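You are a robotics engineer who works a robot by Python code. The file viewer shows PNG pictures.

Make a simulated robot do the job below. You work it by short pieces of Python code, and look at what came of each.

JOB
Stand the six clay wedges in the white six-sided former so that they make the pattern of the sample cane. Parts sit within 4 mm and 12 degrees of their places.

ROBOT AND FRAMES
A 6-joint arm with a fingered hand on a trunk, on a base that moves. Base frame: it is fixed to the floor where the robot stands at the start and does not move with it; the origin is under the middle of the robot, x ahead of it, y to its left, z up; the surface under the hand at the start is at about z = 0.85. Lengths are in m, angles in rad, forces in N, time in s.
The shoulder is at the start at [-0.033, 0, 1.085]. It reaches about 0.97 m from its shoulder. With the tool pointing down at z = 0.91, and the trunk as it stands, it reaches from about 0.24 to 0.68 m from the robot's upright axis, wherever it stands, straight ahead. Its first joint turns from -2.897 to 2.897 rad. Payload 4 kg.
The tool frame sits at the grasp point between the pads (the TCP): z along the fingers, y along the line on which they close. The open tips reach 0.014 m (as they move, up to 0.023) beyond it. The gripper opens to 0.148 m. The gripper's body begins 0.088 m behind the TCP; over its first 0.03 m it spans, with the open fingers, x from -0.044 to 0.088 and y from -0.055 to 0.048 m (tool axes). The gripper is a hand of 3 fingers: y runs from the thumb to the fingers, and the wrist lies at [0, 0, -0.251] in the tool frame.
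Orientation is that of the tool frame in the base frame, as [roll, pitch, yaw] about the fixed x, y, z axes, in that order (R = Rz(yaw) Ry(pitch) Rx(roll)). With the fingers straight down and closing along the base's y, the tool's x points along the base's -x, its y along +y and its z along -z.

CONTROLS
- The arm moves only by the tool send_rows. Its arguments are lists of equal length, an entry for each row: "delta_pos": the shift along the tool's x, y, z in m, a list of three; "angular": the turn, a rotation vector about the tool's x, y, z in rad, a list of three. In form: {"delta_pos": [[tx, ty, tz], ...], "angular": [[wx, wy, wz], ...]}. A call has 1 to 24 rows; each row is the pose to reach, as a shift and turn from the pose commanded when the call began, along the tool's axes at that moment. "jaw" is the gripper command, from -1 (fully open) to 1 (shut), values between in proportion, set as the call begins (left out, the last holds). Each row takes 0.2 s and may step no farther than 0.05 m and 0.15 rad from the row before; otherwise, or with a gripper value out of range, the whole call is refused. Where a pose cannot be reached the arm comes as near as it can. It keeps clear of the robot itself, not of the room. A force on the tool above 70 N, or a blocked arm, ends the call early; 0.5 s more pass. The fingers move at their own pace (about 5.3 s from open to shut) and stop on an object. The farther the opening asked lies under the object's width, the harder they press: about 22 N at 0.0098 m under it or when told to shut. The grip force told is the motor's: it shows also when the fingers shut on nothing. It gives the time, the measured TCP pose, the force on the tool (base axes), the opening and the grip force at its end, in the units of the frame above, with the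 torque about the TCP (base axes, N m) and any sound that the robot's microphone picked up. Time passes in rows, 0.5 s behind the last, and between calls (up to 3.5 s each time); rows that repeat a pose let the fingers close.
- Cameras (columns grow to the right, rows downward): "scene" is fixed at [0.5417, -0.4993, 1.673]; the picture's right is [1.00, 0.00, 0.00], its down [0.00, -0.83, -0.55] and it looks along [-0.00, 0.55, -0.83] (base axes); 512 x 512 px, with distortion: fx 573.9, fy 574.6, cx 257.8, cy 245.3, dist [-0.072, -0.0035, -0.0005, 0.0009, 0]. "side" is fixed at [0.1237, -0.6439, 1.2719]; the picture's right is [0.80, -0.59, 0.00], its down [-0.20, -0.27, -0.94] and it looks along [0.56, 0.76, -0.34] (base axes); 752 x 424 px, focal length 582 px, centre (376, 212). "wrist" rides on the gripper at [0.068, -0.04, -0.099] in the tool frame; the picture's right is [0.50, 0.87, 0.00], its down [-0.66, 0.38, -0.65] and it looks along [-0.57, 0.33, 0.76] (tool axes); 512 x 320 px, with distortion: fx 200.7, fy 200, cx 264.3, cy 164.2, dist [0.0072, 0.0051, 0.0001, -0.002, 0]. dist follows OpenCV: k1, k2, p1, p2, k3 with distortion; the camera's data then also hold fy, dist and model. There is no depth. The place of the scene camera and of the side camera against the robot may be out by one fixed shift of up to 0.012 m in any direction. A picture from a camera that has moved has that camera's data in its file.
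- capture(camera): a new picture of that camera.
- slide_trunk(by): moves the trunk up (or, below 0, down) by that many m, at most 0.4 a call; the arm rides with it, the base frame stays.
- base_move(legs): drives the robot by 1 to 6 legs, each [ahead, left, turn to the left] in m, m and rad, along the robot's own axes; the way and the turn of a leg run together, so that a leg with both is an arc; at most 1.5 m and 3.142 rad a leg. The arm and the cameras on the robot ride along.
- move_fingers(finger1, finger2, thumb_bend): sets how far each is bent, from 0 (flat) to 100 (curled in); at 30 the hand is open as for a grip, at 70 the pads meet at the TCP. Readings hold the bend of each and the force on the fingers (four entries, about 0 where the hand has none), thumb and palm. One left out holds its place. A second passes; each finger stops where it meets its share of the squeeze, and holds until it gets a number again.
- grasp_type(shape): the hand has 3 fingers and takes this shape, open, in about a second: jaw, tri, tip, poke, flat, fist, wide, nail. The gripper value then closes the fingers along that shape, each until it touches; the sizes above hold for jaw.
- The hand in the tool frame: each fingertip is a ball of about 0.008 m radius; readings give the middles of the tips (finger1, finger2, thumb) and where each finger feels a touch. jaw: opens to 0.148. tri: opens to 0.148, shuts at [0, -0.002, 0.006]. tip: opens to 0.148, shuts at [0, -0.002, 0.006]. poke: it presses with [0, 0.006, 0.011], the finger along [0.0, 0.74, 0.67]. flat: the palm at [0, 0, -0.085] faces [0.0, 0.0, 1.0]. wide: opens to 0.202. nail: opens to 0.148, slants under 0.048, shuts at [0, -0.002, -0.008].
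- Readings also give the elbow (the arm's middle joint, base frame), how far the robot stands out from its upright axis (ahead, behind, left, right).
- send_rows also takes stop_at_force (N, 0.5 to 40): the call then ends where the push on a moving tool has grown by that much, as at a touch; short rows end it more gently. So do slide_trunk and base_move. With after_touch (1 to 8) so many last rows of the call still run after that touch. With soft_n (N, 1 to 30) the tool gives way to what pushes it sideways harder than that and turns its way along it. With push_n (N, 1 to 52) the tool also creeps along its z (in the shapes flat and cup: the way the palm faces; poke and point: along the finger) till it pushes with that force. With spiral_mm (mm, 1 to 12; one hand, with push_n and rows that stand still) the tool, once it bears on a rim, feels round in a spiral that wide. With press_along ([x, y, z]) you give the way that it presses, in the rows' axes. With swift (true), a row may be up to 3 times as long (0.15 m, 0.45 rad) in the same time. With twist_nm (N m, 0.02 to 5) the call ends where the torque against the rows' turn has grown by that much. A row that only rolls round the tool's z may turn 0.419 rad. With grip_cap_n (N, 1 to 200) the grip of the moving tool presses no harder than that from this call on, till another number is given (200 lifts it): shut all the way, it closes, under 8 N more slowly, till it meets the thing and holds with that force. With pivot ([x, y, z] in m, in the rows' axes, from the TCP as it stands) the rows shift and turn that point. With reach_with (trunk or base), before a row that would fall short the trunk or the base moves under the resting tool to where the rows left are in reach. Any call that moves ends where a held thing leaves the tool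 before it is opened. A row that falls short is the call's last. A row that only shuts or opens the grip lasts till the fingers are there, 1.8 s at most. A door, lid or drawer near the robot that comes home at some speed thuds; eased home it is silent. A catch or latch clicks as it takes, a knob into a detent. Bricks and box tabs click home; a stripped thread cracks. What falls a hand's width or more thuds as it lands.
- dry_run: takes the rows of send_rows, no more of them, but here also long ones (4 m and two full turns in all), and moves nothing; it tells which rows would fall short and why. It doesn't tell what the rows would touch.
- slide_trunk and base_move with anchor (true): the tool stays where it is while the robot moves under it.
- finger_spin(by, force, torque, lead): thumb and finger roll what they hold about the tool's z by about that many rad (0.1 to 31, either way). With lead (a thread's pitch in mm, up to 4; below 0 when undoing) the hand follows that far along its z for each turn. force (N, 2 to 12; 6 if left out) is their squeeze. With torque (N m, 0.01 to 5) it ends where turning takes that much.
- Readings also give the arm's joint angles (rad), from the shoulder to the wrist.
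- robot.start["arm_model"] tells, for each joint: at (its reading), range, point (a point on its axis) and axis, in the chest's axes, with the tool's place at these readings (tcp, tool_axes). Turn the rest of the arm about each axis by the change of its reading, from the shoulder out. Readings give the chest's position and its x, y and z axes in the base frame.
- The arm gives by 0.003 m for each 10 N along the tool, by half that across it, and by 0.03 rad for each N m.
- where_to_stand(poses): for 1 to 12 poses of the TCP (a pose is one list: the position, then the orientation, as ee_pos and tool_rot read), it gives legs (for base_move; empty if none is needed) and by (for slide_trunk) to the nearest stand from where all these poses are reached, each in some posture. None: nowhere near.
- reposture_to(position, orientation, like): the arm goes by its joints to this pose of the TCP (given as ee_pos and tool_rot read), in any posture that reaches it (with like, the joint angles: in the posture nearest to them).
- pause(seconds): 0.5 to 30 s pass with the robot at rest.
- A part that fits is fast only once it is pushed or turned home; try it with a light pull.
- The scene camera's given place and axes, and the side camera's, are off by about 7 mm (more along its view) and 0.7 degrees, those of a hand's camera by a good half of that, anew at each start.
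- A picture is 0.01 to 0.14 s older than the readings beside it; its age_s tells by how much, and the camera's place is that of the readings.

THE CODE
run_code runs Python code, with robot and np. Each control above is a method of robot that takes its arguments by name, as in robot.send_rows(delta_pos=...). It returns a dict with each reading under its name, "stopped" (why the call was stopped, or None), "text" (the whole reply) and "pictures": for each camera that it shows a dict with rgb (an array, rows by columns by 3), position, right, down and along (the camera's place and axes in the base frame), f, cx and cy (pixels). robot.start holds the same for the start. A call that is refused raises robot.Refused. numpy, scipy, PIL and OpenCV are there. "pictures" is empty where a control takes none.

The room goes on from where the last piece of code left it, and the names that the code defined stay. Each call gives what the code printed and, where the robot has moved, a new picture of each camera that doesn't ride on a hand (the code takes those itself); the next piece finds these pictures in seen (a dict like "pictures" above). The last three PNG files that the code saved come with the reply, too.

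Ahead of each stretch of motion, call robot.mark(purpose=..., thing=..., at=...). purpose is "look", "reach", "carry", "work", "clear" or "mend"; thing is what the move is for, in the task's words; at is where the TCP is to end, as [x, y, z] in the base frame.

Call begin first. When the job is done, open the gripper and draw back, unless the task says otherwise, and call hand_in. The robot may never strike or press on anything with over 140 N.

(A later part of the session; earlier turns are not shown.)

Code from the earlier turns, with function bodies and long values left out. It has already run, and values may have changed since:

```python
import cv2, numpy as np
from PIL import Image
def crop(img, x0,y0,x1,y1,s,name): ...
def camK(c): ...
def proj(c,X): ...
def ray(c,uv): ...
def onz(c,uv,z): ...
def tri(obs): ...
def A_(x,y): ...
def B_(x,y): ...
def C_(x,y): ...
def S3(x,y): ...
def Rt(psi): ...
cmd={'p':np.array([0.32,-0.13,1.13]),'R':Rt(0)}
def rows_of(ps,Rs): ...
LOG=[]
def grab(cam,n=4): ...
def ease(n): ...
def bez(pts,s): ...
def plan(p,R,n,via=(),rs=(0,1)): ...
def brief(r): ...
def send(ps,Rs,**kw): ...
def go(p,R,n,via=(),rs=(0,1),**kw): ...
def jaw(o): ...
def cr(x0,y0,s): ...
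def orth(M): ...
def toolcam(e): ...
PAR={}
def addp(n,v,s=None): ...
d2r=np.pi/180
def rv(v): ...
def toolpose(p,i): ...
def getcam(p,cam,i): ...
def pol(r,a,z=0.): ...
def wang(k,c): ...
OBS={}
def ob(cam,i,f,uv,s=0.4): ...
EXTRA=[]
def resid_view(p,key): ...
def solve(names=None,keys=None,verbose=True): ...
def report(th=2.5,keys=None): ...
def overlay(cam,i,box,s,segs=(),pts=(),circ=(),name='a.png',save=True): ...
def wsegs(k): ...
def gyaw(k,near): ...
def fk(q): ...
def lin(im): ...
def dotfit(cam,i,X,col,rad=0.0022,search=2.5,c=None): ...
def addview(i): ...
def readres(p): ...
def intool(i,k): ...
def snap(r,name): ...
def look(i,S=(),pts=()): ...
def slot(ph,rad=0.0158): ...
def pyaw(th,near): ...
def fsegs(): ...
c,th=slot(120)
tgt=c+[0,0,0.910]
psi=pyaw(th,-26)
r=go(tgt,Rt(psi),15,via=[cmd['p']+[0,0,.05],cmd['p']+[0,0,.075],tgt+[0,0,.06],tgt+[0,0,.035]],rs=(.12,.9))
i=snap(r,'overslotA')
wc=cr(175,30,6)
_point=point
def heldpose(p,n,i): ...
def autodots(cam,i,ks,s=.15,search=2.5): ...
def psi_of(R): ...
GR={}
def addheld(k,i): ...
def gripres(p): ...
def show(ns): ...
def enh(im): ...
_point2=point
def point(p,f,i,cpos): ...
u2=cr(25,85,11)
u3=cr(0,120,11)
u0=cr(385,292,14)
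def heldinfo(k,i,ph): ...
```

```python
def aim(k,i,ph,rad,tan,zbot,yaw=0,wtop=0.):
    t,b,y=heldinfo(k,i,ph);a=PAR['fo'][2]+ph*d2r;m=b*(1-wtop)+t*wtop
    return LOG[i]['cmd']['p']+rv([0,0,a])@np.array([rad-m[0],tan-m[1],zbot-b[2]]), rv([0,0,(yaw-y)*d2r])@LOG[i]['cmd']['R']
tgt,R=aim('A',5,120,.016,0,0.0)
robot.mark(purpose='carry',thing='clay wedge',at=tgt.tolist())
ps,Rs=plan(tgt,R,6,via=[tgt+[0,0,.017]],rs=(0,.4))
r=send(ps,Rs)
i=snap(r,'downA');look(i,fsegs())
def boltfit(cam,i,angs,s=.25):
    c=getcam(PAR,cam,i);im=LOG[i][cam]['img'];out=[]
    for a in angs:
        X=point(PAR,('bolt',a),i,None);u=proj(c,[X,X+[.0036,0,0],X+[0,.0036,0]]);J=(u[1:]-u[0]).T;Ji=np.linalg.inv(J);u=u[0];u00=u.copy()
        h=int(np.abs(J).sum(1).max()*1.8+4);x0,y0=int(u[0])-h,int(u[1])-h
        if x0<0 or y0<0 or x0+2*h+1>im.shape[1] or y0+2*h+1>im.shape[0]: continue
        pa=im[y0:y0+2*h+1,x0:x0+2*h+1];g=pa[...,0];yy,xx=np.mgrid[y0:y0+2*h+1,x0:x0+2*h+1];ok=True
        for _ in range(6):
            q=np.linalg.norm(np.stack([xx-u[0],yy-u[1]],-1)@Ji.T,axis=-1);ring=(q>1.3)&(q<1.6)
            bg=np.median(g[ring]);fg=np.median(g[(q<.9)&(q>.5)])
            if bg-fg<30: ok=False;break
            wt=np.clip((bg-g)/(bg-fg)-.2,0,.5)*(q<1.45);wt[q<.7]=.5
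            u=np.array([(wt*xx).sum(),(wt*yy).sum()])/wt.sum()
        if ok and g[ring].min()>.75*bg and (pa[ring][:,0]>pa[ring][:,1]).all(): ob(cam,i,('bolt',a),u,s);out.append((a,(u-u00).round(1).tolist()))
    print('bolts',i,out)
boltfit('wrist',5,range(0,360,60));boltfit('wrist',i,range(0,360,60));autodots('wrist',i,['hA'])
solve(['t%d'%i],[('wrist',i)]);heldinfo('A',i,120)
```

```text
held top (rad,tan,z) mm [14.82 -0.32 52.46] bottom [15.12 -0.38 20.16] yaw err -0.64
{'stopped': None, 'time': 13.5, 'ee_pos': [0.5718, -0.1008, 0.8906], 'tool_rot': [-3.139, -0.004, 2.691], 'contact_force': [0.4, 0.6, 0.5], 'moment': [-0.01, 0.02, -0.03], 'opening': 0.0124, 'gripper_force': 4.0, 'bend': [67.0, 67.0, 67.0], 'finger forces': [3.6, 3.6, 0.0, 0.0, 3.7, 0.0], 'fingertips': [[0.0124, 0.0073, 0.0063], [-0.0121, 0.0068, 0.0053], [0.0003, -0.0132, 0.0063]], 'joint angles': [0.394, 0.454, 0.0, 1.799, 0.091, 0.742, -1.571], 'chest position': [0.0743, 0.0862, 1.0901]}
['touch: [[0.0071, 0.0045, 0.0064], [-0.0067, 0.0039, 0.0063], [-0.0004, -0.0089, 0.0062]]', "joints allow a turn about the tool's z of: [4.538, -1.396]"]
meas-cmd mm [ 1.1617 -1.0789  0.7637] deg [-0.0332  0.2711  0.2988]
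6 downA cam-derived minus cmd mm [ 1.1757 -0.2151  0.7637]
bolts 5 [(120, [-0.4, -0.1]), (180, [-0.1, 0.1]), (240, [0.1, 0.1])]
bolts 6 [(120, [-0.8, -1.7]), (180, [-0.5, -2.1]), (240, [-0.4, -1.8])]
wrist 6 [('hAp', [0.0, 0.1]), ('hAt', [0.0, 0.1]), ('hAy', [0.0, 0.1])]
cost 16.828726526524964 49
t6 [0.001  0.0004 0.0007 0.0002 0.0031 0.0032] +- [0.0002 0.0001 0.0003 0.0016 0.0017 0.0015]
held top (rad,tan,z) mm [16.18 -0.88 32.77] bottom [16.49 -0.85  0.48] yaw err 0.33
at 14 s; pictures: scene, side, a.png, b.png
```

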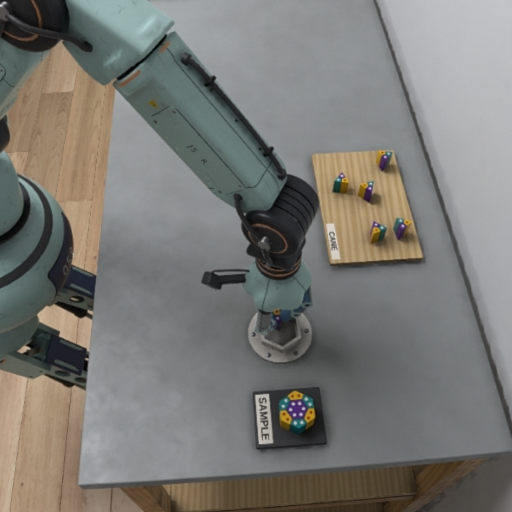

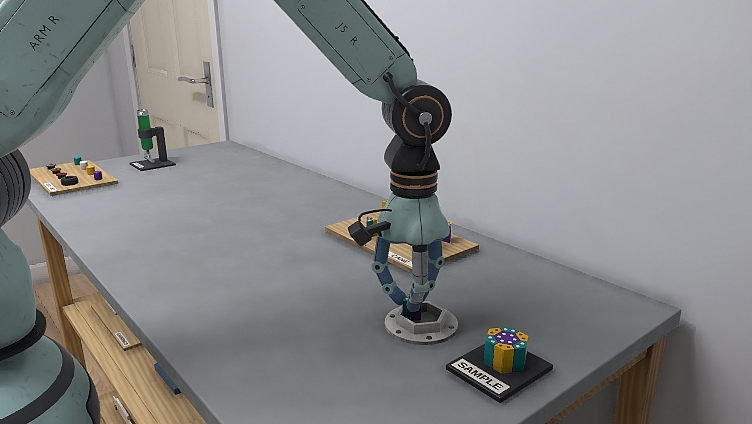

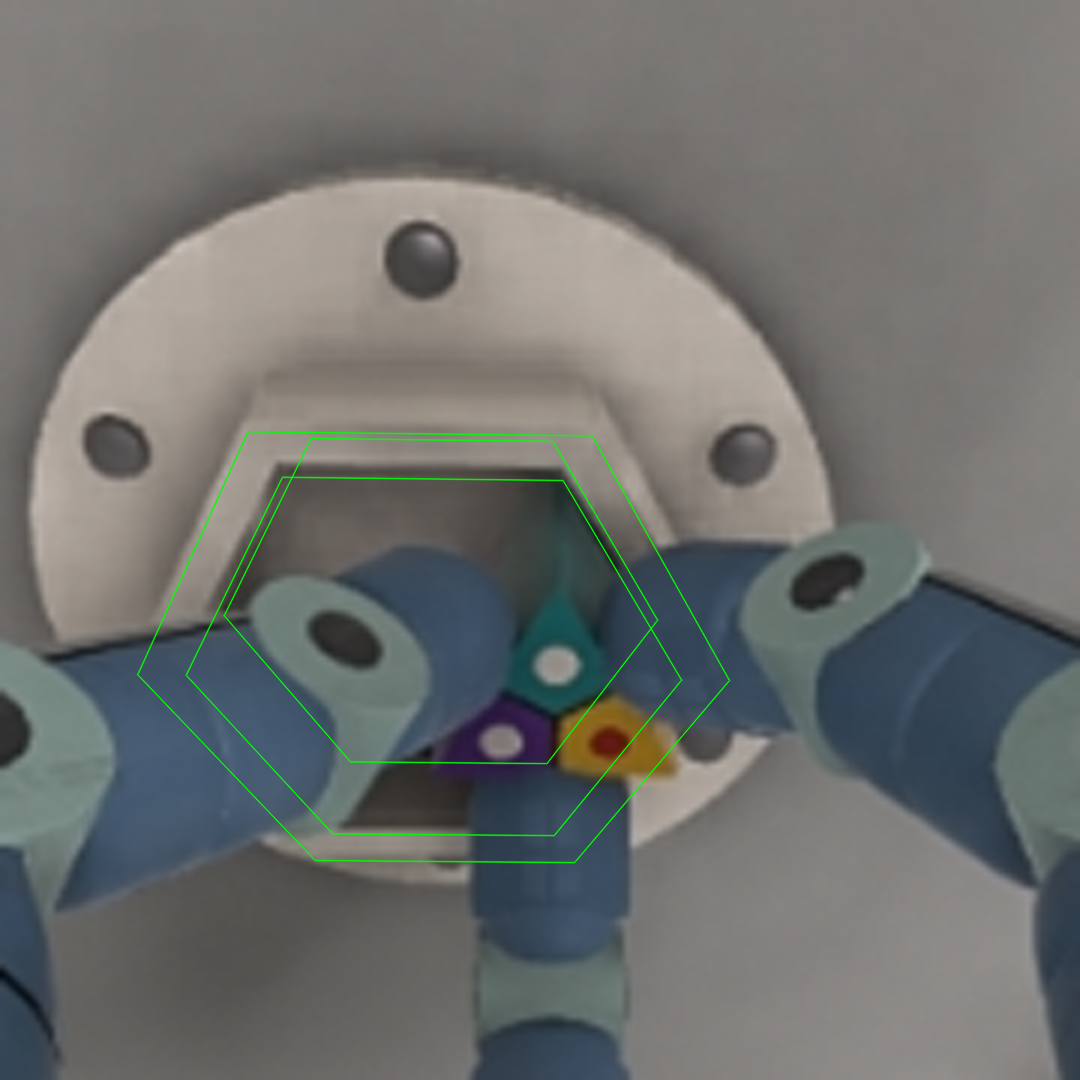

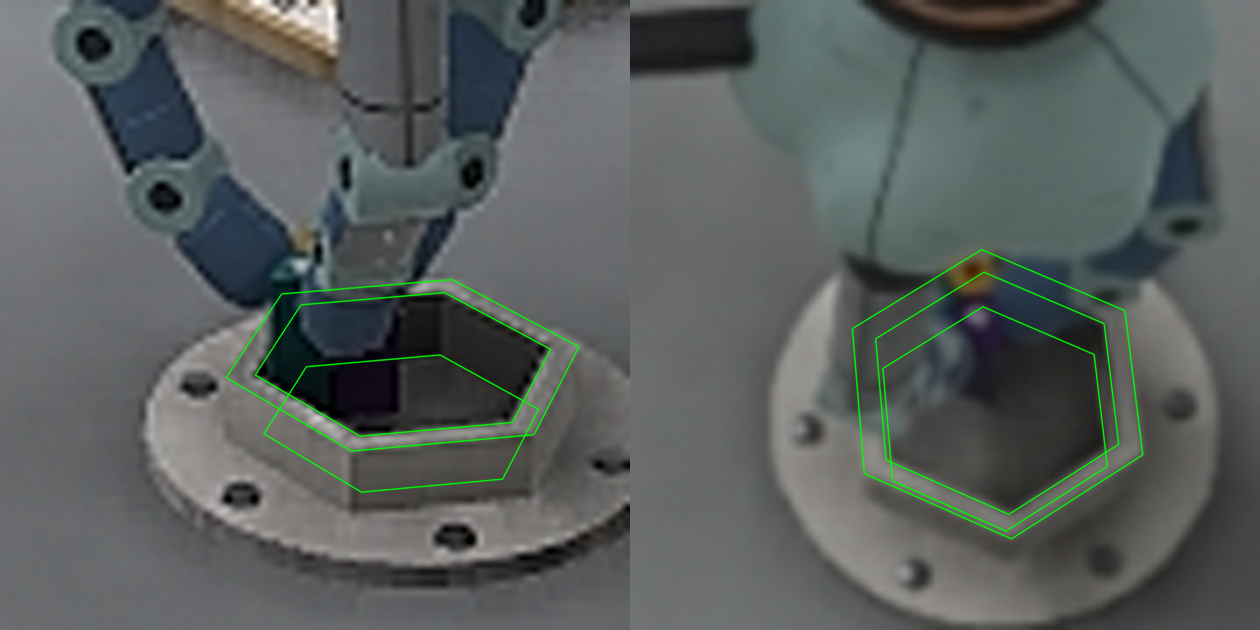

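```python
for f,q in {('ri',210):(277,464),('ri',150):(564,468)}.items(): ob('wrist',6,f,wc(*q),.4)
import time;t0=time.time()
solve(verbose=False);report();print(time.time()-t0)
show(['wrist','kw','t2','t3','t4','t5','t6','zb','H','Rw','fo','zp','hr','hc','Ri','dRi','Ro','Rb','hb','hA'])
heldinfo('A',5,120);heldinfo('A',6,120)
def hsegs(n,i):
    t_=n[0];g=lambda t,c:point(PAR,(t_+t,n,c),i,None)
    return [(g(t,a),g(t,b)) for t in('top','bot') for a,b in('pt','ty','yp')]+[(g('top',a),g('bot',a)) for a in 'pty']
look(6,fsegs()[:6]+hsegs('hA',6))
```

```text
('scene', 0) rms 0.19 []
('side', 0) rms 0.38 []
('wrist', 2) rms 0.41 []
('wrist', 1) rms 0.18 []
('wrist', 0) rms 0.43 []
('side', 2) rms 0.36 []
('scene', 2) rms 0.38 []
('wrist', 3) rms 0.35 [(('fo', 90), array([0.5, 1.2]))]
('wrist', 4) rms 0.16 []
('wrist', 5) rms 0.23 []
('wrist', 6) rms 0.19 []
5.575057029724121
wrist [-0.0045  0.001   0.0024  0.0081 -0.0017  0.0024]
kw [ 0.0016  0.1581 -0.127 ]
t2 [-0.0006 -0.0005  0.0002 -0.0003  0.0039  0.0037]
t3 [ 0.0005  0.0006  0.      0.     -0.0013  0.0006]
t4 [-0.     -0.0001  0.0006 -0.0003 -0.0017  0.0025]
t5 [ 0.0002 -0.0008  0.0002  0.0012  0.0011 -0.0027]
t6 [0.0008 0.     0.0005 0.     0.0031 0.0034]
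zb [0.8611]
H [0.0324]
Rw [0.015]
fo [ 0.5798 -0.1137  0.0607]
zp [0.8558]
hr [0.0132]
hc [0.0023]
Ri [0.0295]
dRi [-0.002]
Ro [0.0352]
Rb [0.0418]
hb [-0.0004]
hA [-0.0002  0.0002  0.0018  5.7547  0.005   0.0059]
held top (rad,tan,z) mm [14.94 -0.35 52.58] bottom [15.24 -0.38 20.23] yaw err -0.66
held top (rad,tan,z) mm [16.17 -1.   32.72] bottom [16.47 -0.96  0.36] yaw err 0.32
at 14 s; pictures: a.png, b.png
```

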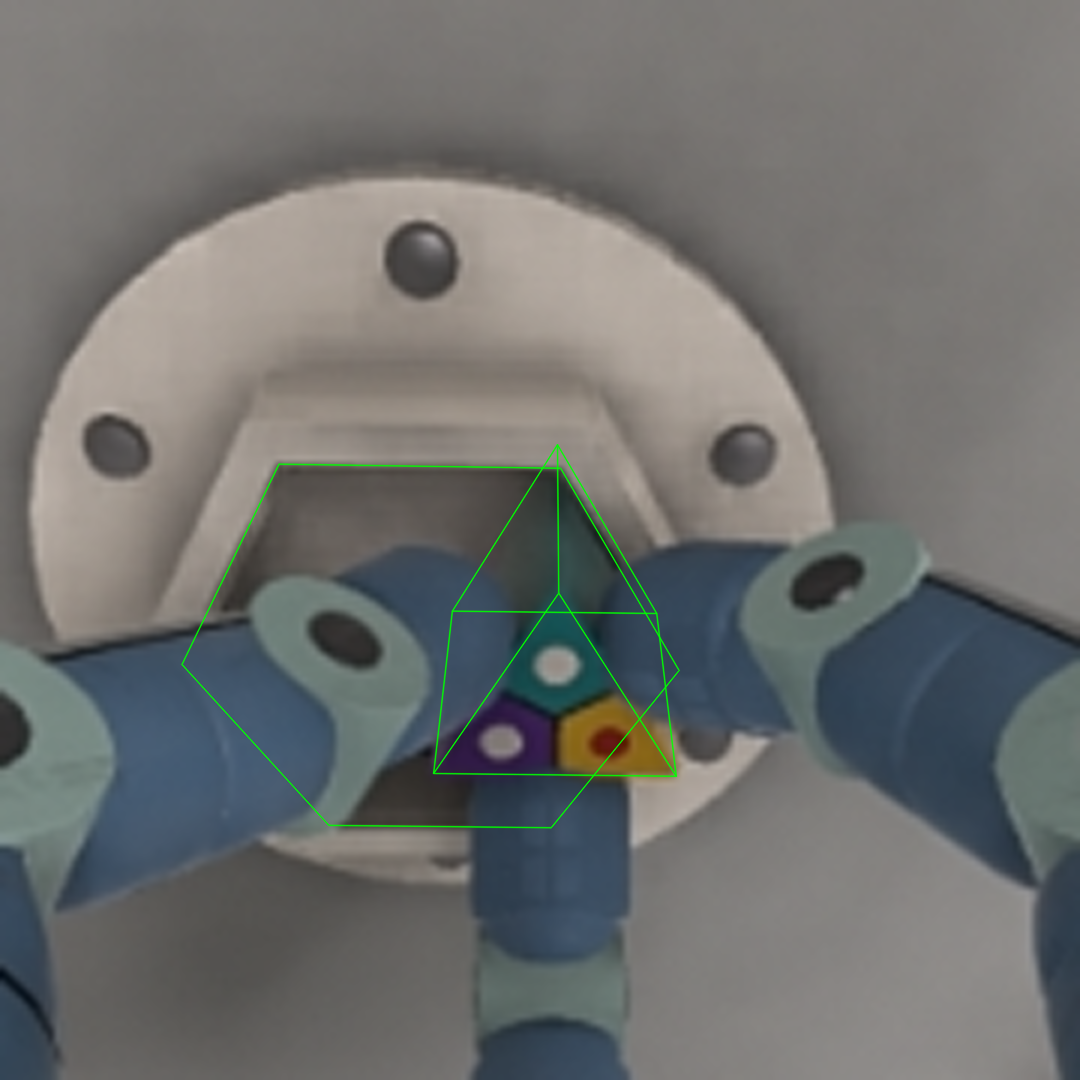

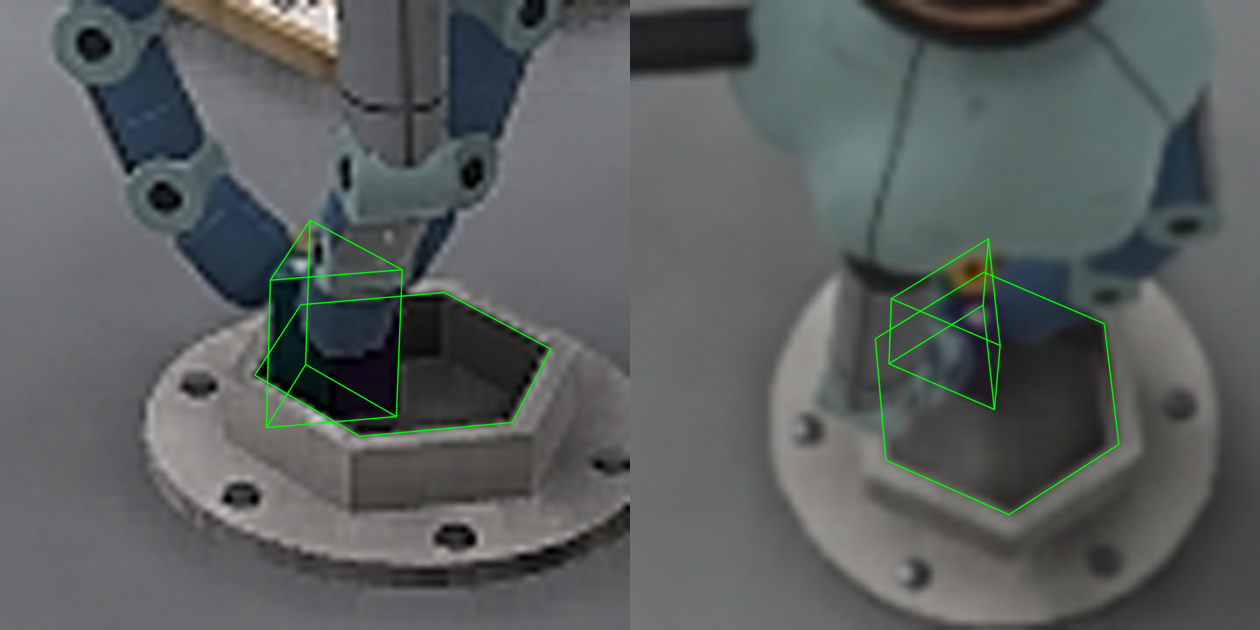

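```python
tgt,R=aim('A',6,120,.0163,-0.0002,-0.0002,yaw=.3)
r=send([tgt]*2,[R]*2)
i=snap(r,'seatA');boltfit('wrist',i,[120,180,240]);autodots('wrist',i,['hA'])
solve(['t%d'%i],[('wrist',i)]);t,b,y=heldinfo('A',i,120)
```

```text
held top (rad,tan,z) mm [16.17 -1.   32.72] bottom [16.47 -0.96  0.36] yaw err 0.32
{'stopped': None, 'time': 14.3, 'ee_pos': [0.5717, -0.1013, 0.8902], 'tool_rot': [-3.139, -0.002, 2.691], 'contact_force': [-0.8, -0.6, -0.4], 'moment': [0.02, 0.03, 0.05], 'opening': 0.0124, 'gripper_force': 4.6, 'bend': [67.0, 67.0, 67.0], 'finger forces': [3.6, 3.6, 0.1, 0.1, 3.6, 0.0], 'fingertips': [[0.0124, 0.0073, 0.0063], [-0.0121, 0.0068, 0.0053], [0.0003, -0.0132, 0.0063]], 'joint angles': [0.394, 0.456, 0.0, 1.799, 0.091, 0.74, -1.573], 'chest position': [0.0742, 0.0863, 1.0901]}
['touch: [[0.0075, 0.0041, 0.0066], [-0.0068, 0.0046, 0.0053], [-0.0006, -0.0078, 0.0059]]', "joints allow a turn about the tool's z of: [4.538, -1.396]"]
meas-cmd mm [ 1.6014 -1.0182  0.9279] deg [-0.0833  0.1681  0.3214]
7 seatA cam-derived minus cmd mm [ 1.6177 -0.0858  0.9279]
bolts 7 [(120, [0.1, -2.1]), (180, [0.1, -2.7]), (240, [-0.1, -2.3])]
wrist 7 [('hAp', [0.0, 0.1]), ('hAt', [0.0, 0.0]), ('hAy', [0.0, 0.0])]
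cost 18.11985417637286 55
t7 [ 0.0013  0.0001  0.0006 -0.0006  0.0017  0.0035] +- [0.0001 0.0001 0.0003 0.0016 0.0017 0.0015]
held top (rad,tan,z) mm [15.79 -0.67 32.31] bottom [16.05 -0.66 -0.04] yaw err 0.31
at 14 s; pictures: scene, side
```

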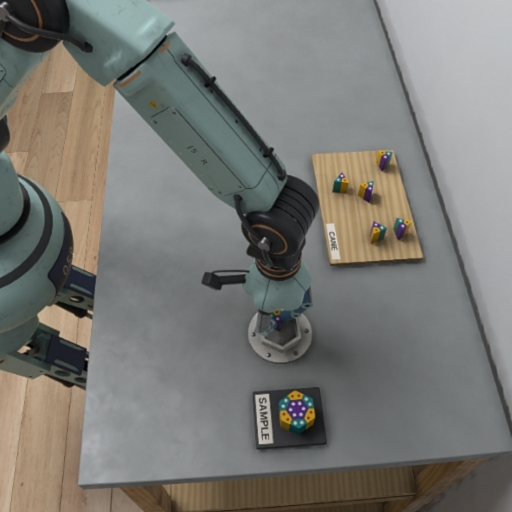

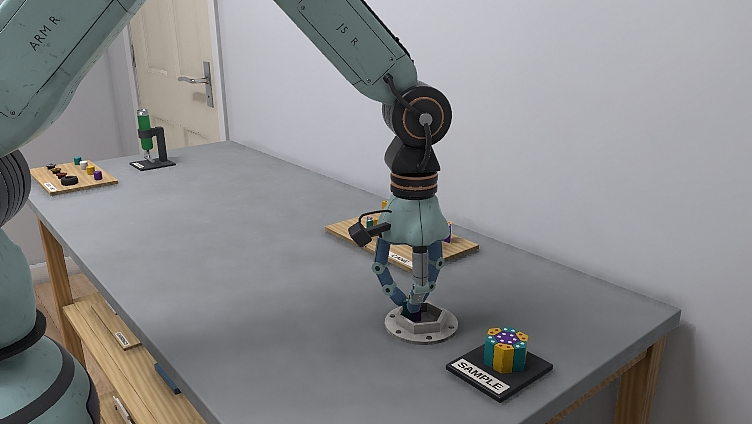

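```python
def ease(n):
    t=np.arange(1,n+1)/n
    return .5*(0.5-0.5*np.cos(np.pi*t))+.5*(10*t**3-15*t**4+6*t**5)
def addplaced(k,i):
    c,R=heldpose(PAR,'h'+k,i);b=c-R[:,2]*PAR['H'][0];addp('p'+k,[b[0],b[1],np.arctan2(R[1,0],R[0,0])],[.003,.003,.2])
def placedinfo(n,ph):
    a=PAR['fo'][2]+ph*d2r;w=PAR[n];m=rv([0,0,-a])@np.array([*(w[:2]-PAR['fo'][:2]),0]);y=np.degrees(w[2]-a)%360-180
    print(n,'rad,tan mm',(1000*m[:2]).round(2),'yaw',round(y,2));return m,y
def arch(tgt,R,n,h0=.07,h1=.065,**kw):
    p=cmd['p'];up=np.array([0,0,1.])
    ps,Rs=plan(tgt,R,n,via=[p+up*h0*.7,p+up*h0,tgt+up*h1,tgt+up*h1*.7],rs=(.08,.9))
    d=robot.dry_run(**rows_of(ps,Rs))['text'];assert d.startswith('every'),d
    return send(ps,Rs,**kw)
def release(o=.025,n=2):
    robot.mark(purpose='clear',thing='clay wedge',at=cmd['p'].tolist())
    return send([cmd['p']]*n,[cmd['R']]*n,jaw=jaw(o))
def reach(k,near,n=15):
    tgt=np.array([*PAR[k][:2],PAR['zb'][0]+PAR['H'][0]+.0026]);psi=gyaw(k,near);print(tgt,psi)
    robot.mark(purpose='reach',thing='clay wedge',at=tgt.tolist())
    r=arch(tgt,Rt(psi),n,jaw=jaw(.025));i=snap(r,'at'+k);return i
addplaced('A',7)
r=release();i=snap(r,'relA');boltfit('wrist',i,[120,180,240]);autodots('wrist',i,['pA'])
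solve(['t%d'%i,'pA'],[('wrist',i)]);placedinfo('pA',120)
assert r['opening']>.021
i=reach('B',25)
autodots('wrist',i,'BCDEF',search=3);solve(['t%d'%i],[('wrist',i)]);intool(i,'B');look(i,sum([wsegs(k) for k in 'BCDEF'],[]))
```

```text
{'stopped': None, 'time': 15.5, 'ee_pos': [0.5717, -0.1013, 0.8902], 'tool_rot': [-3.139, -0.002, 2.691], 'contact_force': [0.3, 0.8, 0.5], 'moment': [0.01, -0.05, 0.0], 'opening': 0.0241, 'gripper_force': 0.1, 'bend': [63.0, 63.0, 63.0], 'finger forces': [0.0, 0.0, 0.0, 0.0, 0.0, 0.0], 'fingertips': [[0.0175, 0.0092, 0.0061], [-0.0181, 0.0095, 0.0059], [0.0, -0.0196, 0.0059]], 'joint angles': [0.394, 0.456, 0.0, 1.799, 0.091, 0.74, -1.573], 'chest position': [0.0742, 0.0863, 1.0901]}
['mean force: [0.04, -0.18, -0.11]', "joints allow a turn about the tool's z of: [4.538, -1.396]"]
meas-cmd mm [ 1.6014 -1.0182  0.9279] deg [-0.0833  0.1681  0.3214]
8 relA cam-derived minus cmd mm [ 1.6177 -0.0858  0.9279]
bolts 8 [(120, [-0.1, -1.6]), (180, [-0.0, -2.5]), (240, [-0.3, -2.2])]
wrist 8 [('pAp', [0.0, -2.6]), ('pAt', [0.1, -2.8]), ('pAy', [0.0, -2.7])]
cost 20.977164939412805 64
t8 [ 0.0012  0.0002  0.0006 -0.0007  0.0018  0.0041] +- [0.0001 0.0001 0.0003 0.0016 0.0016 0.0015]
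pA [ 0.571  -0.0998 -0.9778] +- [0.0002 0.0001 0.0092]
pA rad,tan mm [16.39 -0.3 ] yaw 0.5
[0.7496 0.06   0.896 ] 25.202573988792352
{'stopped': None, 'time': 18.8, 'ee_pos': [0.7508, 0.0593, 0.8974], 'tool_rot': [3.141, -0.004, -2.699], 'contact_force': [-0.2, 0.4, -0.6], 'moment': [0.01, -0.06, -0.04], 'opening': 0.0241, 'gripper_force': 0.1, 'bend': [63.0, 63.0, 63.0], 'finger forces': [0.0, 0.0, 0.0, 0.0, 0.1, 0.1], 'fingertips': [[0.0175, 0.0092, 0.0061], [-0.0181, 0.0095, 0.0059], [0.0, -0.0196, 0.0059]], 'joint angles': [0.044, 0.777, 0.0, 1.119, 0.005, 1.087, -2.054], 'chest position': [0.0742, 0.0863, 1.0901]}
["joints allow a turn about the tool's z of: [5.061, -0.873]"]
meas-cmd mm [ 1.2277 -0.6536  1.3874] deg [-0.0672  0.2217  0.156 ]
9 atB cam-derived minus cmd mm [1.2743 1.4074 0.5874]
wrist 9 [('Bp', [-0.6, -0.3]), ('Bt', [-0.6, -0.2]), ('By', [-0.7, -0.4]), ('Cp', [-0.6, 0.0]), ('Ct', [-0.6, 0.0]), ('Cy', [-0.6, 0.1]), ('Ep', [-0.4, 0.1]), ('Et', [-0.4, 0.2]), ('Ey', [-0.4, 0.1]), ('Fp', [-0.4, 0.4]), ('Ft', [-0.4, 0.6]), ('Fy', [-0.3, 0.5])]
cost 26.411828584157558 79
t9 [-0.0002  0.0004  0.     -0.0026  0.0042  0.0013] +- [0.0001 0.0001 0.0001 0.0008 0.0013 0.0006]
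top centre in tool mm [-0.0171 -0.3977  2.6184] world [ 0.1742 -0.3591 -2.6182]
at 19 s; pictures: scene, side, a.png, b.png
```

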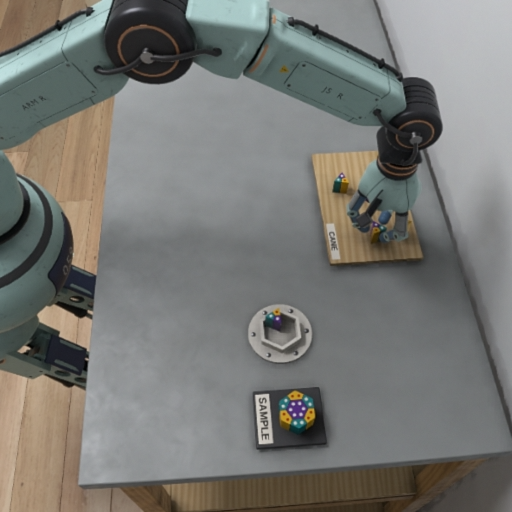

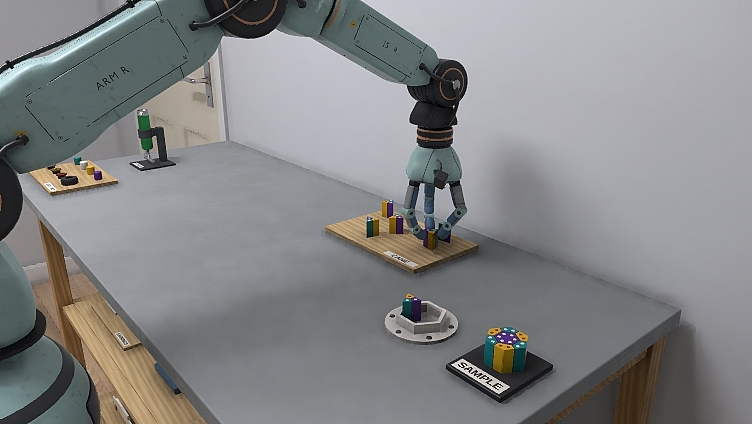

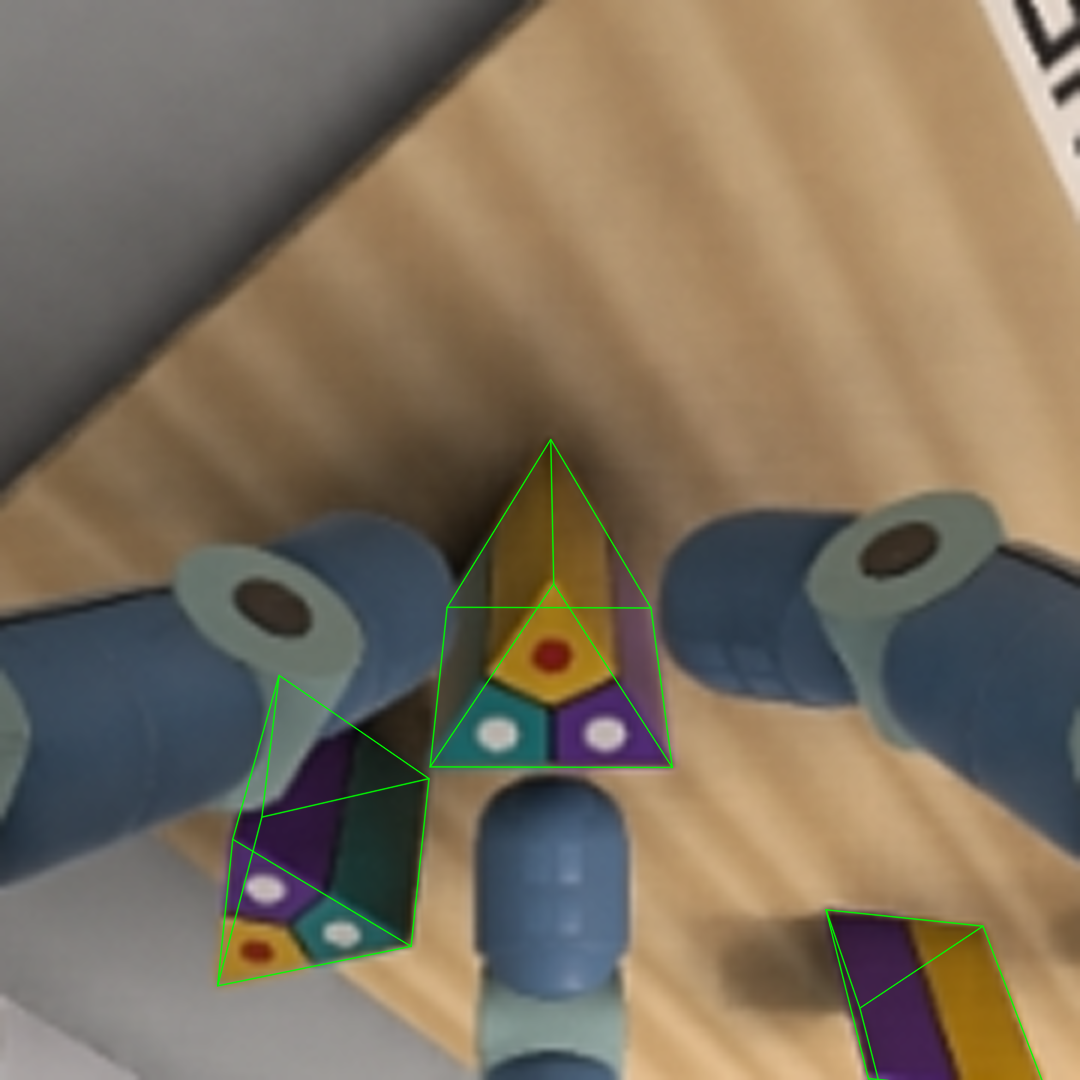

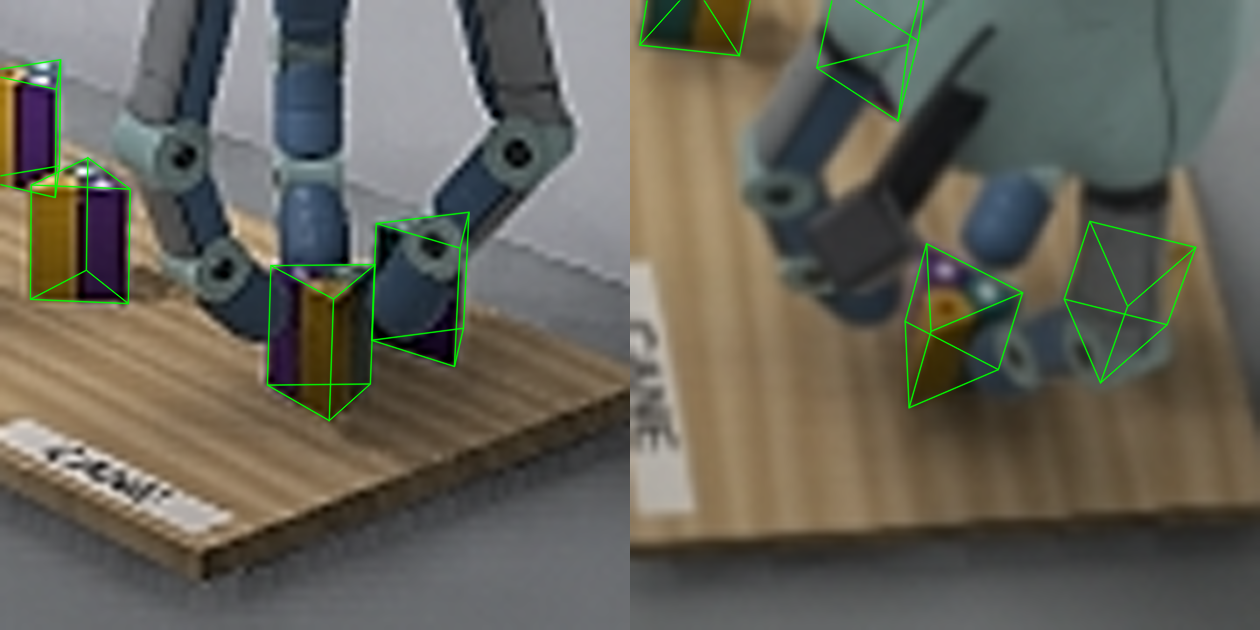

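```python
def grip(k,i,others):
    d=intool(i,k);tgt=cmd['p']+.7*np.array([d[0],d[1],0]);tp,tR=toolpose(PAR,i)
    dy=gyaw(k,np.degrees(psi_of(tR)))-np.degrees(psi_of(tR));R=rv([0,0,dy*d2r*.8])@cmd['R'];print('dyaw',dy)
    r=send([tgt]*5,[R]*5,jaw=1,grip_cap_n=4);i=snap(r,'grip'+k);addheld(k,i)
    autodots('wrist',i,['h'+k]+list(others));solve(['t%d'%i,'h'+k],[('wrist',i)])
    ff=r['finger forces'];assert .010<r['opening']<.016 and min(ff[0],ff[1],ff[4])>2
    return i
def carry(k,ph,rad,zbot,n=16,h1=.065):
    c,th=slot(ph,rad);q=PAR['h'+k];psi=(th-np.degrees(q[3])+180)%360-180
    tgt=c+[0,0,PAR['zp'][0]+zbot+PAR['H'][0]+q[2]];print(tgt,psi)
    robot.mark(purpose='carry',thing='clay wedge',at=(slot(ph,.016)[0]+[0,0,.902]).tolist())
    r=arch(tgt,Rt(psi),n,h0=.085,h1=h1);return snap(r,'over'+k)
ig=grip('B',9,'CEF')
i=carry('B',240,.0175,.018)
boltfit('wrist',i,[120,180,240]);autodots('wrist',i,['hB','pA'],search=3)
solve(['t%d'%i,'hB'],[('wrist',i)]);heldinfo('B',i,240)
look(i,fsegs()[:6]+hsegs('hB',i)+hsegs('pA',i));overlay('wrist',i,(175,30,355,210),6,name='c.png');
```

```text
top centre in tool mm [-0.0171 -0.3977  2.6184] world [ 0.1742 -0.3591 -2.6182]
dyaw -0.07187545238554094
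{'stopped': None, 'time': 20.0, 'ee_pos': [0.7507, 0.0591, 0.8973], 'tool_rot': [3.141, -0.004, -2.699], 'contact_force': [0.3, -0.1, 0.4], 'moment': [0.02, 0.03, 0.01], 'opening': 0.0131, 'gripper_force': 4.3, 'bend': [67.0, 67.0, 66.0], 'finger forces': [4.0, 3.9, 0.1, 0.0, 3.6, 0.0], 'fingertips': [[0.0124, 0.0073, 0.0054], [-0.0122, 0.0071, 0.0058], [-0.0004, -0.0133, 0.0061]], 'joint angles': [0.044, 0.777, 0.0, 1.119, 0.005, 1.086, -2.054], 'chest position': [0.0742, 0.0863, 1.0901]}
['mean force: [-0.07, -0.26, 0.28]', 'touch: [[0.0068, 0.0033, 0.0057], [-0.0074, 0.0039, 0.0057], [-0.0009, -0.0087, 0.0045]]', "joints allow a turn about the tool's z of: [5.061, -0.873]"]
meas-cmd mm [ 1.0058 -0.6022  1.2874] deg [-0.0671  0.2218  0.2135]
10 gripB cam-derived minus cmd mm [1.0179 1.3136 0.3874]
wrist 10 [('hBp', [-0.8, 0.7]), ('hBt', [-0.9, 0.7]), ('hBy', [-1.0, 0.5]), ('Cp', [-0.7, 0.3]), ('Ct', [-0.7, 0.3]), ('Cy', [-0.8, 0.3]), ('Ep', [-0.6, 0.4]), ('Et', [-0.6, 0.4]), ('Ey', [-0.5, 0.3]), ('Fp', [-0.7, 0.7]), ('Fy', [-0.6, 0.8])]
cost 34.383785184228664 90
t10 [-0.0002  0.0002 -0.0002 -0.0019  0.0041  0.0031] +- [0.0001 0.0001 0.0001 0.0009 0.0014 0.0009]
hB [-0.0005 -0.0004  0.0023  1.5755  0.0053 -0.0053] +- [0.0002 0.0001 0.0002 0.0095 0.0108 0.0106]
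[ 0.572  -0.1293  0.9084] -26.790475073922607
{'stopped': None, 'time': 23.5, 'ee_pos': [0.5738, -0.1289, 0.9081], 'tool_rot': [-3.136, -0.004, 2.676], 'contact_force': [-0.1, 0.7, -0.2], 'moment': [0.0, 0.03, -0.01], 'opening': 0.012, 'gripper_force': 4.0, 'bend': [67.0, 67.0, 66.0], 'finger forces': [3.3, 3.3, 0.1, 0.0, 3.8, 0.0], 'fingertips': [[0.0124, 0.0073, 0.0054], [-0.0122, 0.0071, 0.0058], [-0.0001, -0.014, 0.0048]], 'joint angles': [0.449, 0.45, 0.0, 1.744, 0.091, 0.806, -1.606], 'chest position': [0.0741, 0.0863, 1.0901]}
['touch: [[0.0071, 0.0044, 0.0065], [-0.0062, 0.0039, 0.0055], [0.0, -0.0075, 0.0057]]', "joints allow a turn about the tool's z of: [4.538, -1.396]"]
meas-cmd mm [ 1.7839  0.414  -0.328 ] deg [-0.1831  0.3488  0.1146]
11 overB cam-derived minus cmd mm [ 0.7604 -0.0545  1.772 ]
bolts 11 [(120, [-0.3, 0.1]), (180, [-0.3, 0.2]), (240, [-0.0, 0.0])]
wrist 11 [('hBp', [0.6, -0.1]), ('hBt', [0.6, 0.1]), ('hBy', [0.7, 0.1])]
cost 35.96385912460659 86
t11 [ 0.0002  0.0003 -0.0001 -0.002   0.0047  0.0011] +- [0.0002 0.0001 0.0003 0.0016 0.0016 0.0015]
hB [-0.0004  0.      0.0023  1.5759 -0.0019 -0.0018] +- [0.0001 0.0001 0.0002 0.0093 0.0106 0.0104]
held top (rad,tan,z) mm [17.16  0.43 50.24] bottom [17.35  0.38 17.89] yaw err 0.09
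at 24 s; pictures: scene, side, a.png, b.png, c.png
```

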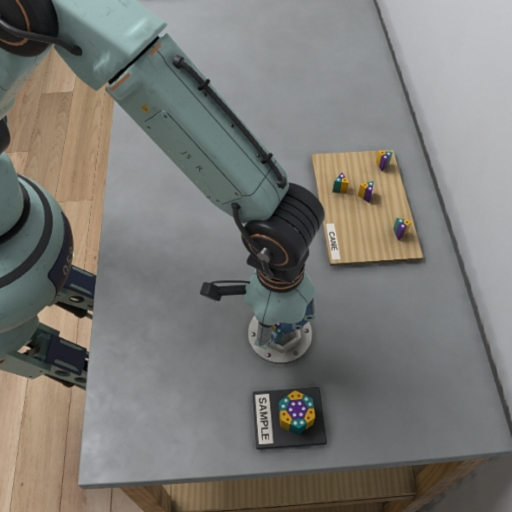

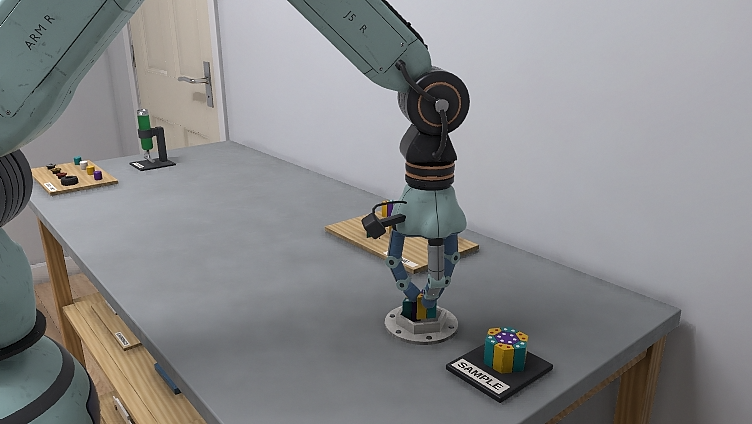

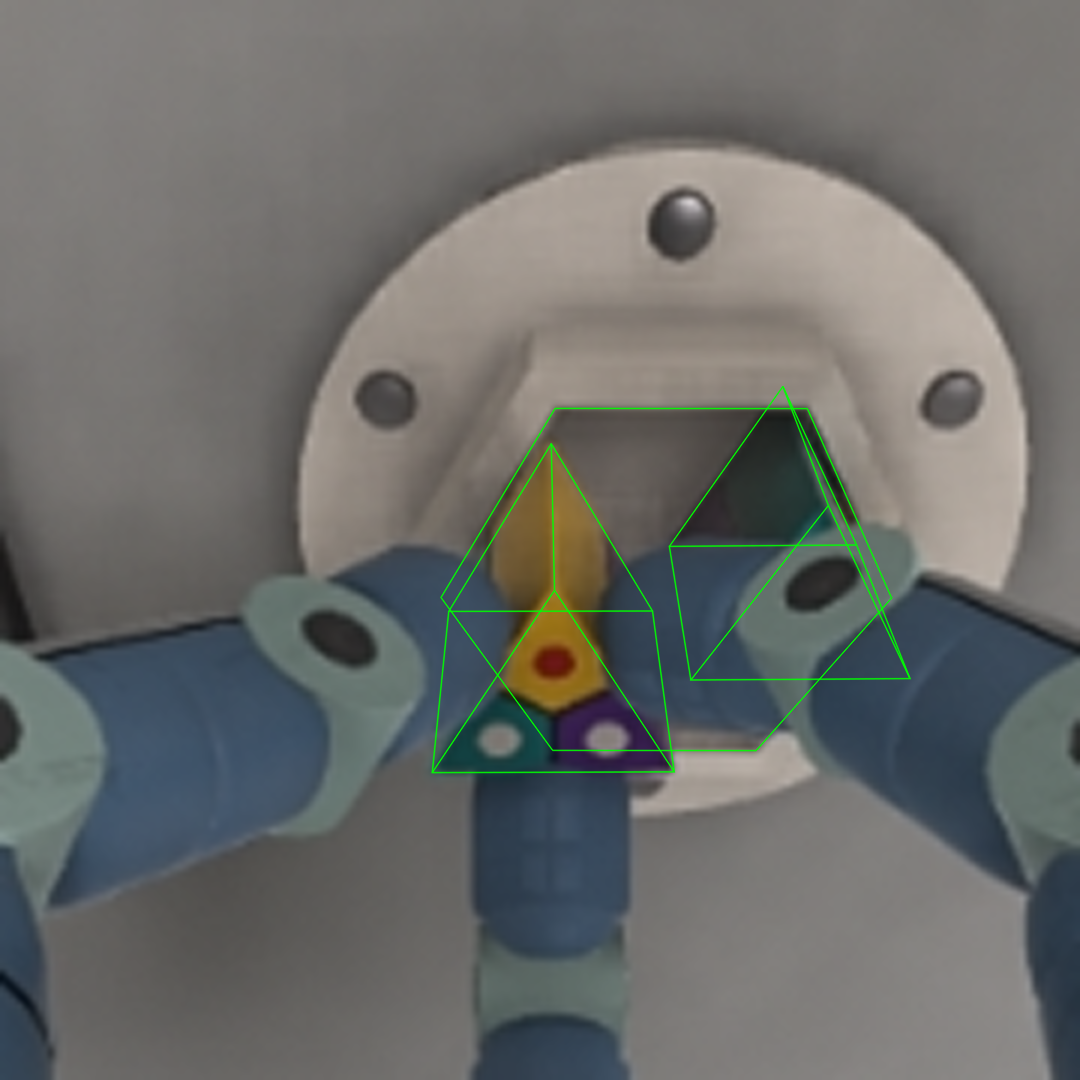

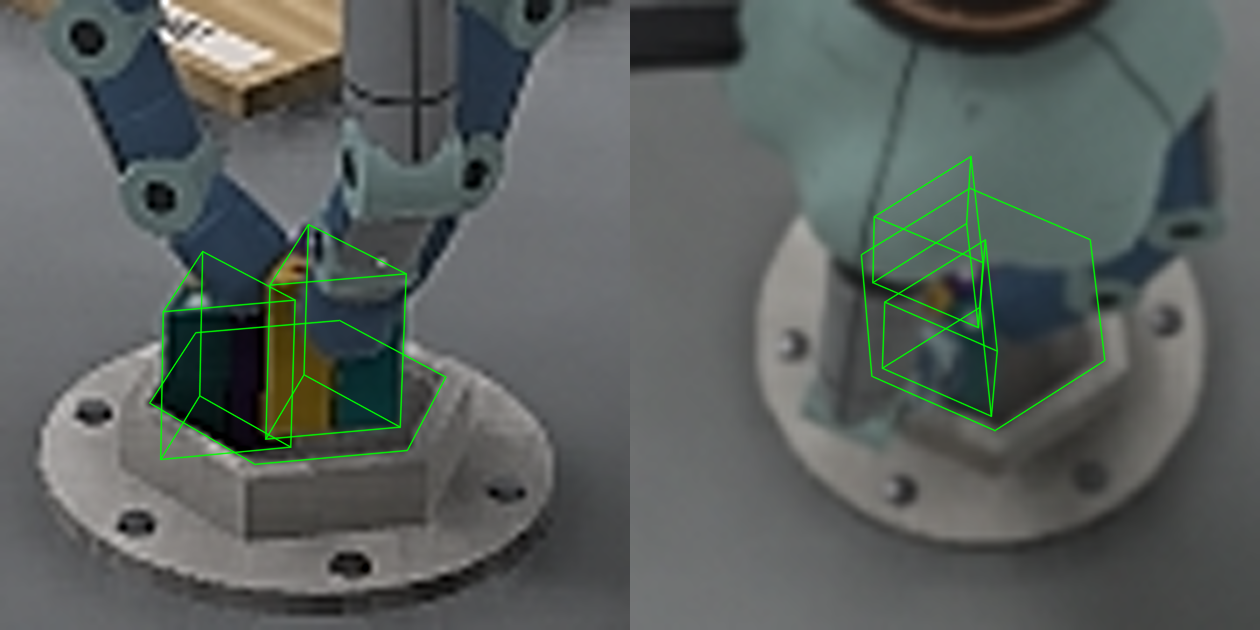

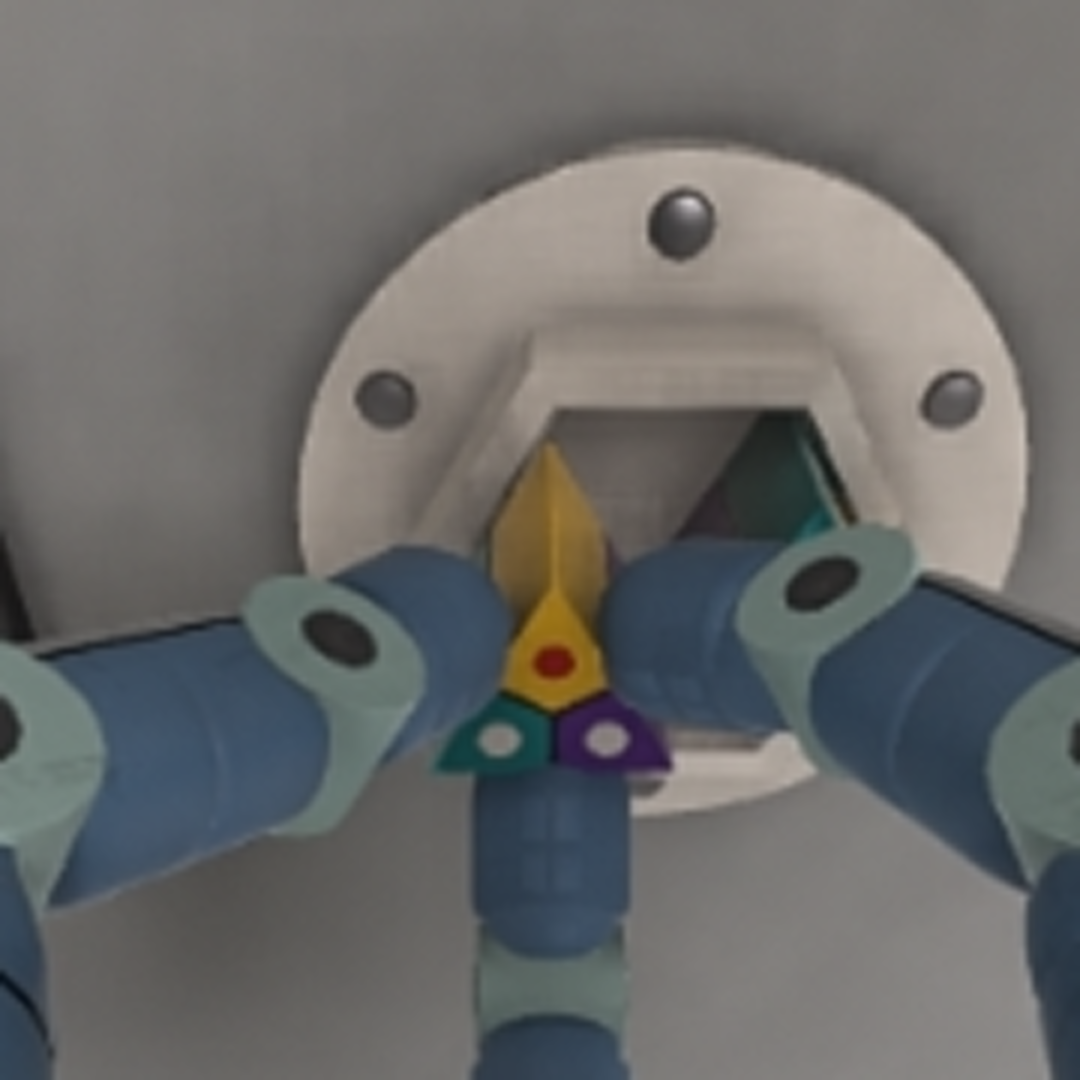

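```python
ob('wrist',11,('hbot','hB','y'),wc(548,439),.3)
for f in [f for f in OBS[('wrist',10)] if f[0]=='hdot']: OBS[('wrist',10)].pop(f)
solve(verbose=False);report(keys=[('wrist',j) for j in (9,10,11)])
show(['wrist','t9','t10','t11','zb','H','fo','zp','hB',*'CDEF']);placedinfo('pA',120)
def fitat(i,k,ph,placed=(),bolts=(120,180,240),free=()):
    PAR['t%d'%i]=PAR['t%d'%(i-1)].copy()
    boltfit('wrist',i,bolts);autodots('wrist',i,['h'+k,*placed]);solve(['t%d'%i,*free],[('wrist',i)]);return heldinfo(k,i,ph)
tgt,R=aim('B',11,240,.0161,0,.0095,wtop=.5)
r=go(tgt,R,4,via=[tgt+[0,0,.008]],rs=(0,.5));i=snap(r,'downB');fitat(i,'B',240)
look(i,fsegs()[:6]+hsegs('hB',i)+hsegs('pA',i))
```

```text
('wrist', 9) rms 0.05 []
('wrist', 10) rms 0.05 []
('wrist', 11) rms 0.11 []
wrist [-0.0046  0.0013  0.0025  0.0067 -0.0014  0.001 ]
t9 [ 0.0003  0.      0.0002 -0.0018  0.0033  0.0009]
t10 [ 0.0003 -0.0001 -0.     -0.0013  0.0033  0.0026]
t11 [ 0.0001  0.     -0.0002 -0.0023  0.0048  0.0013]
zb [0.861]
H [0.0324]
fo [ 0.5798 -0.1137  0.0597]
zp [0.8555]
hB [-0.0003  0.0002  0.0025  1.5754 -0.0119  0.0036]
C [0.7945 0.0685 4.3937]
D [0.699  0.1682 1.421 ]
E [0.7452 0.1512 5.0082]
F [0.7859 0.2262 4.5298]
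pA rad,tan mm [16.4  -0.31] yaw 0.49
held top (rad,tan,z) mm [17.17  0.45 50.27] bottom [17.69  0.23 17.86] yaw err 0.13
{'stopped': None, 'time': 24.8, 'ee_pos': [0.5724, -0.1289, 0.8996], 'tool_rot': [-3.136, -0.004, 2.676], 'contact_force': [-1.5, 0.5, -0.9], 'moment': [0.01, 0.0, 0.0], 'opening': 0.012, 'gripper_force': 4.2, 'bend': [67.0, 67.0, 66.0], 'finger forces': [3.3, 3.3, 0.0, 0.1, 3.6, 0.0], 'fingertips': [[0.0124, 0.0073, 0.0054], [-0.0122, 0.0071, 0.0058], [-0.0001, -0.014, 0.0048]], 'joint angles': [0.443, 0.464, 0.0, 1.749, 0.093, 0.787, -1.604], 'chest position': [0.0742, 0.0863, 1.0901]}
['touch: [[0.0062, 0.0043, 0.0059], [-0.0068, 0.0038, 0.0057], [-0.0002, -0.0075, 0.0057]]', "joints allow a turn about the tool's z of: [4.538, -1.396]"]
meas-cmd mm [ 0.0927 -0.9295 -0.4651] deg [-0.1827  0.349   0.2462]
12 downB cam-derived minus cmd mm [ 0.08   -0.4798  0.9349]
bolts 12 [(120, [0.1, -0.2]), (180, [0.1, -0.2]), (240, [0.3, -0.3])]
wrist 12 [('hBp', [-0.0, 0.1]), ('hBt', [0.0, 0.1]), ('hBy', [0.0, -0.0])]
cost 29.667658392066247 86
t12 [ 0.0002 -0.0001  0.     -0.002   0.0042  0.0027] +- [0.0001 0.0001 0.0003 0.0016 0.0016 0.0015]
held top (rad,tan,z) mm [15.94  0.24 42.08] bottom [16.44  0.04  9.67] yaw err 0.08
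at 25 s; pictures: scene, side, a.png, b.png
```

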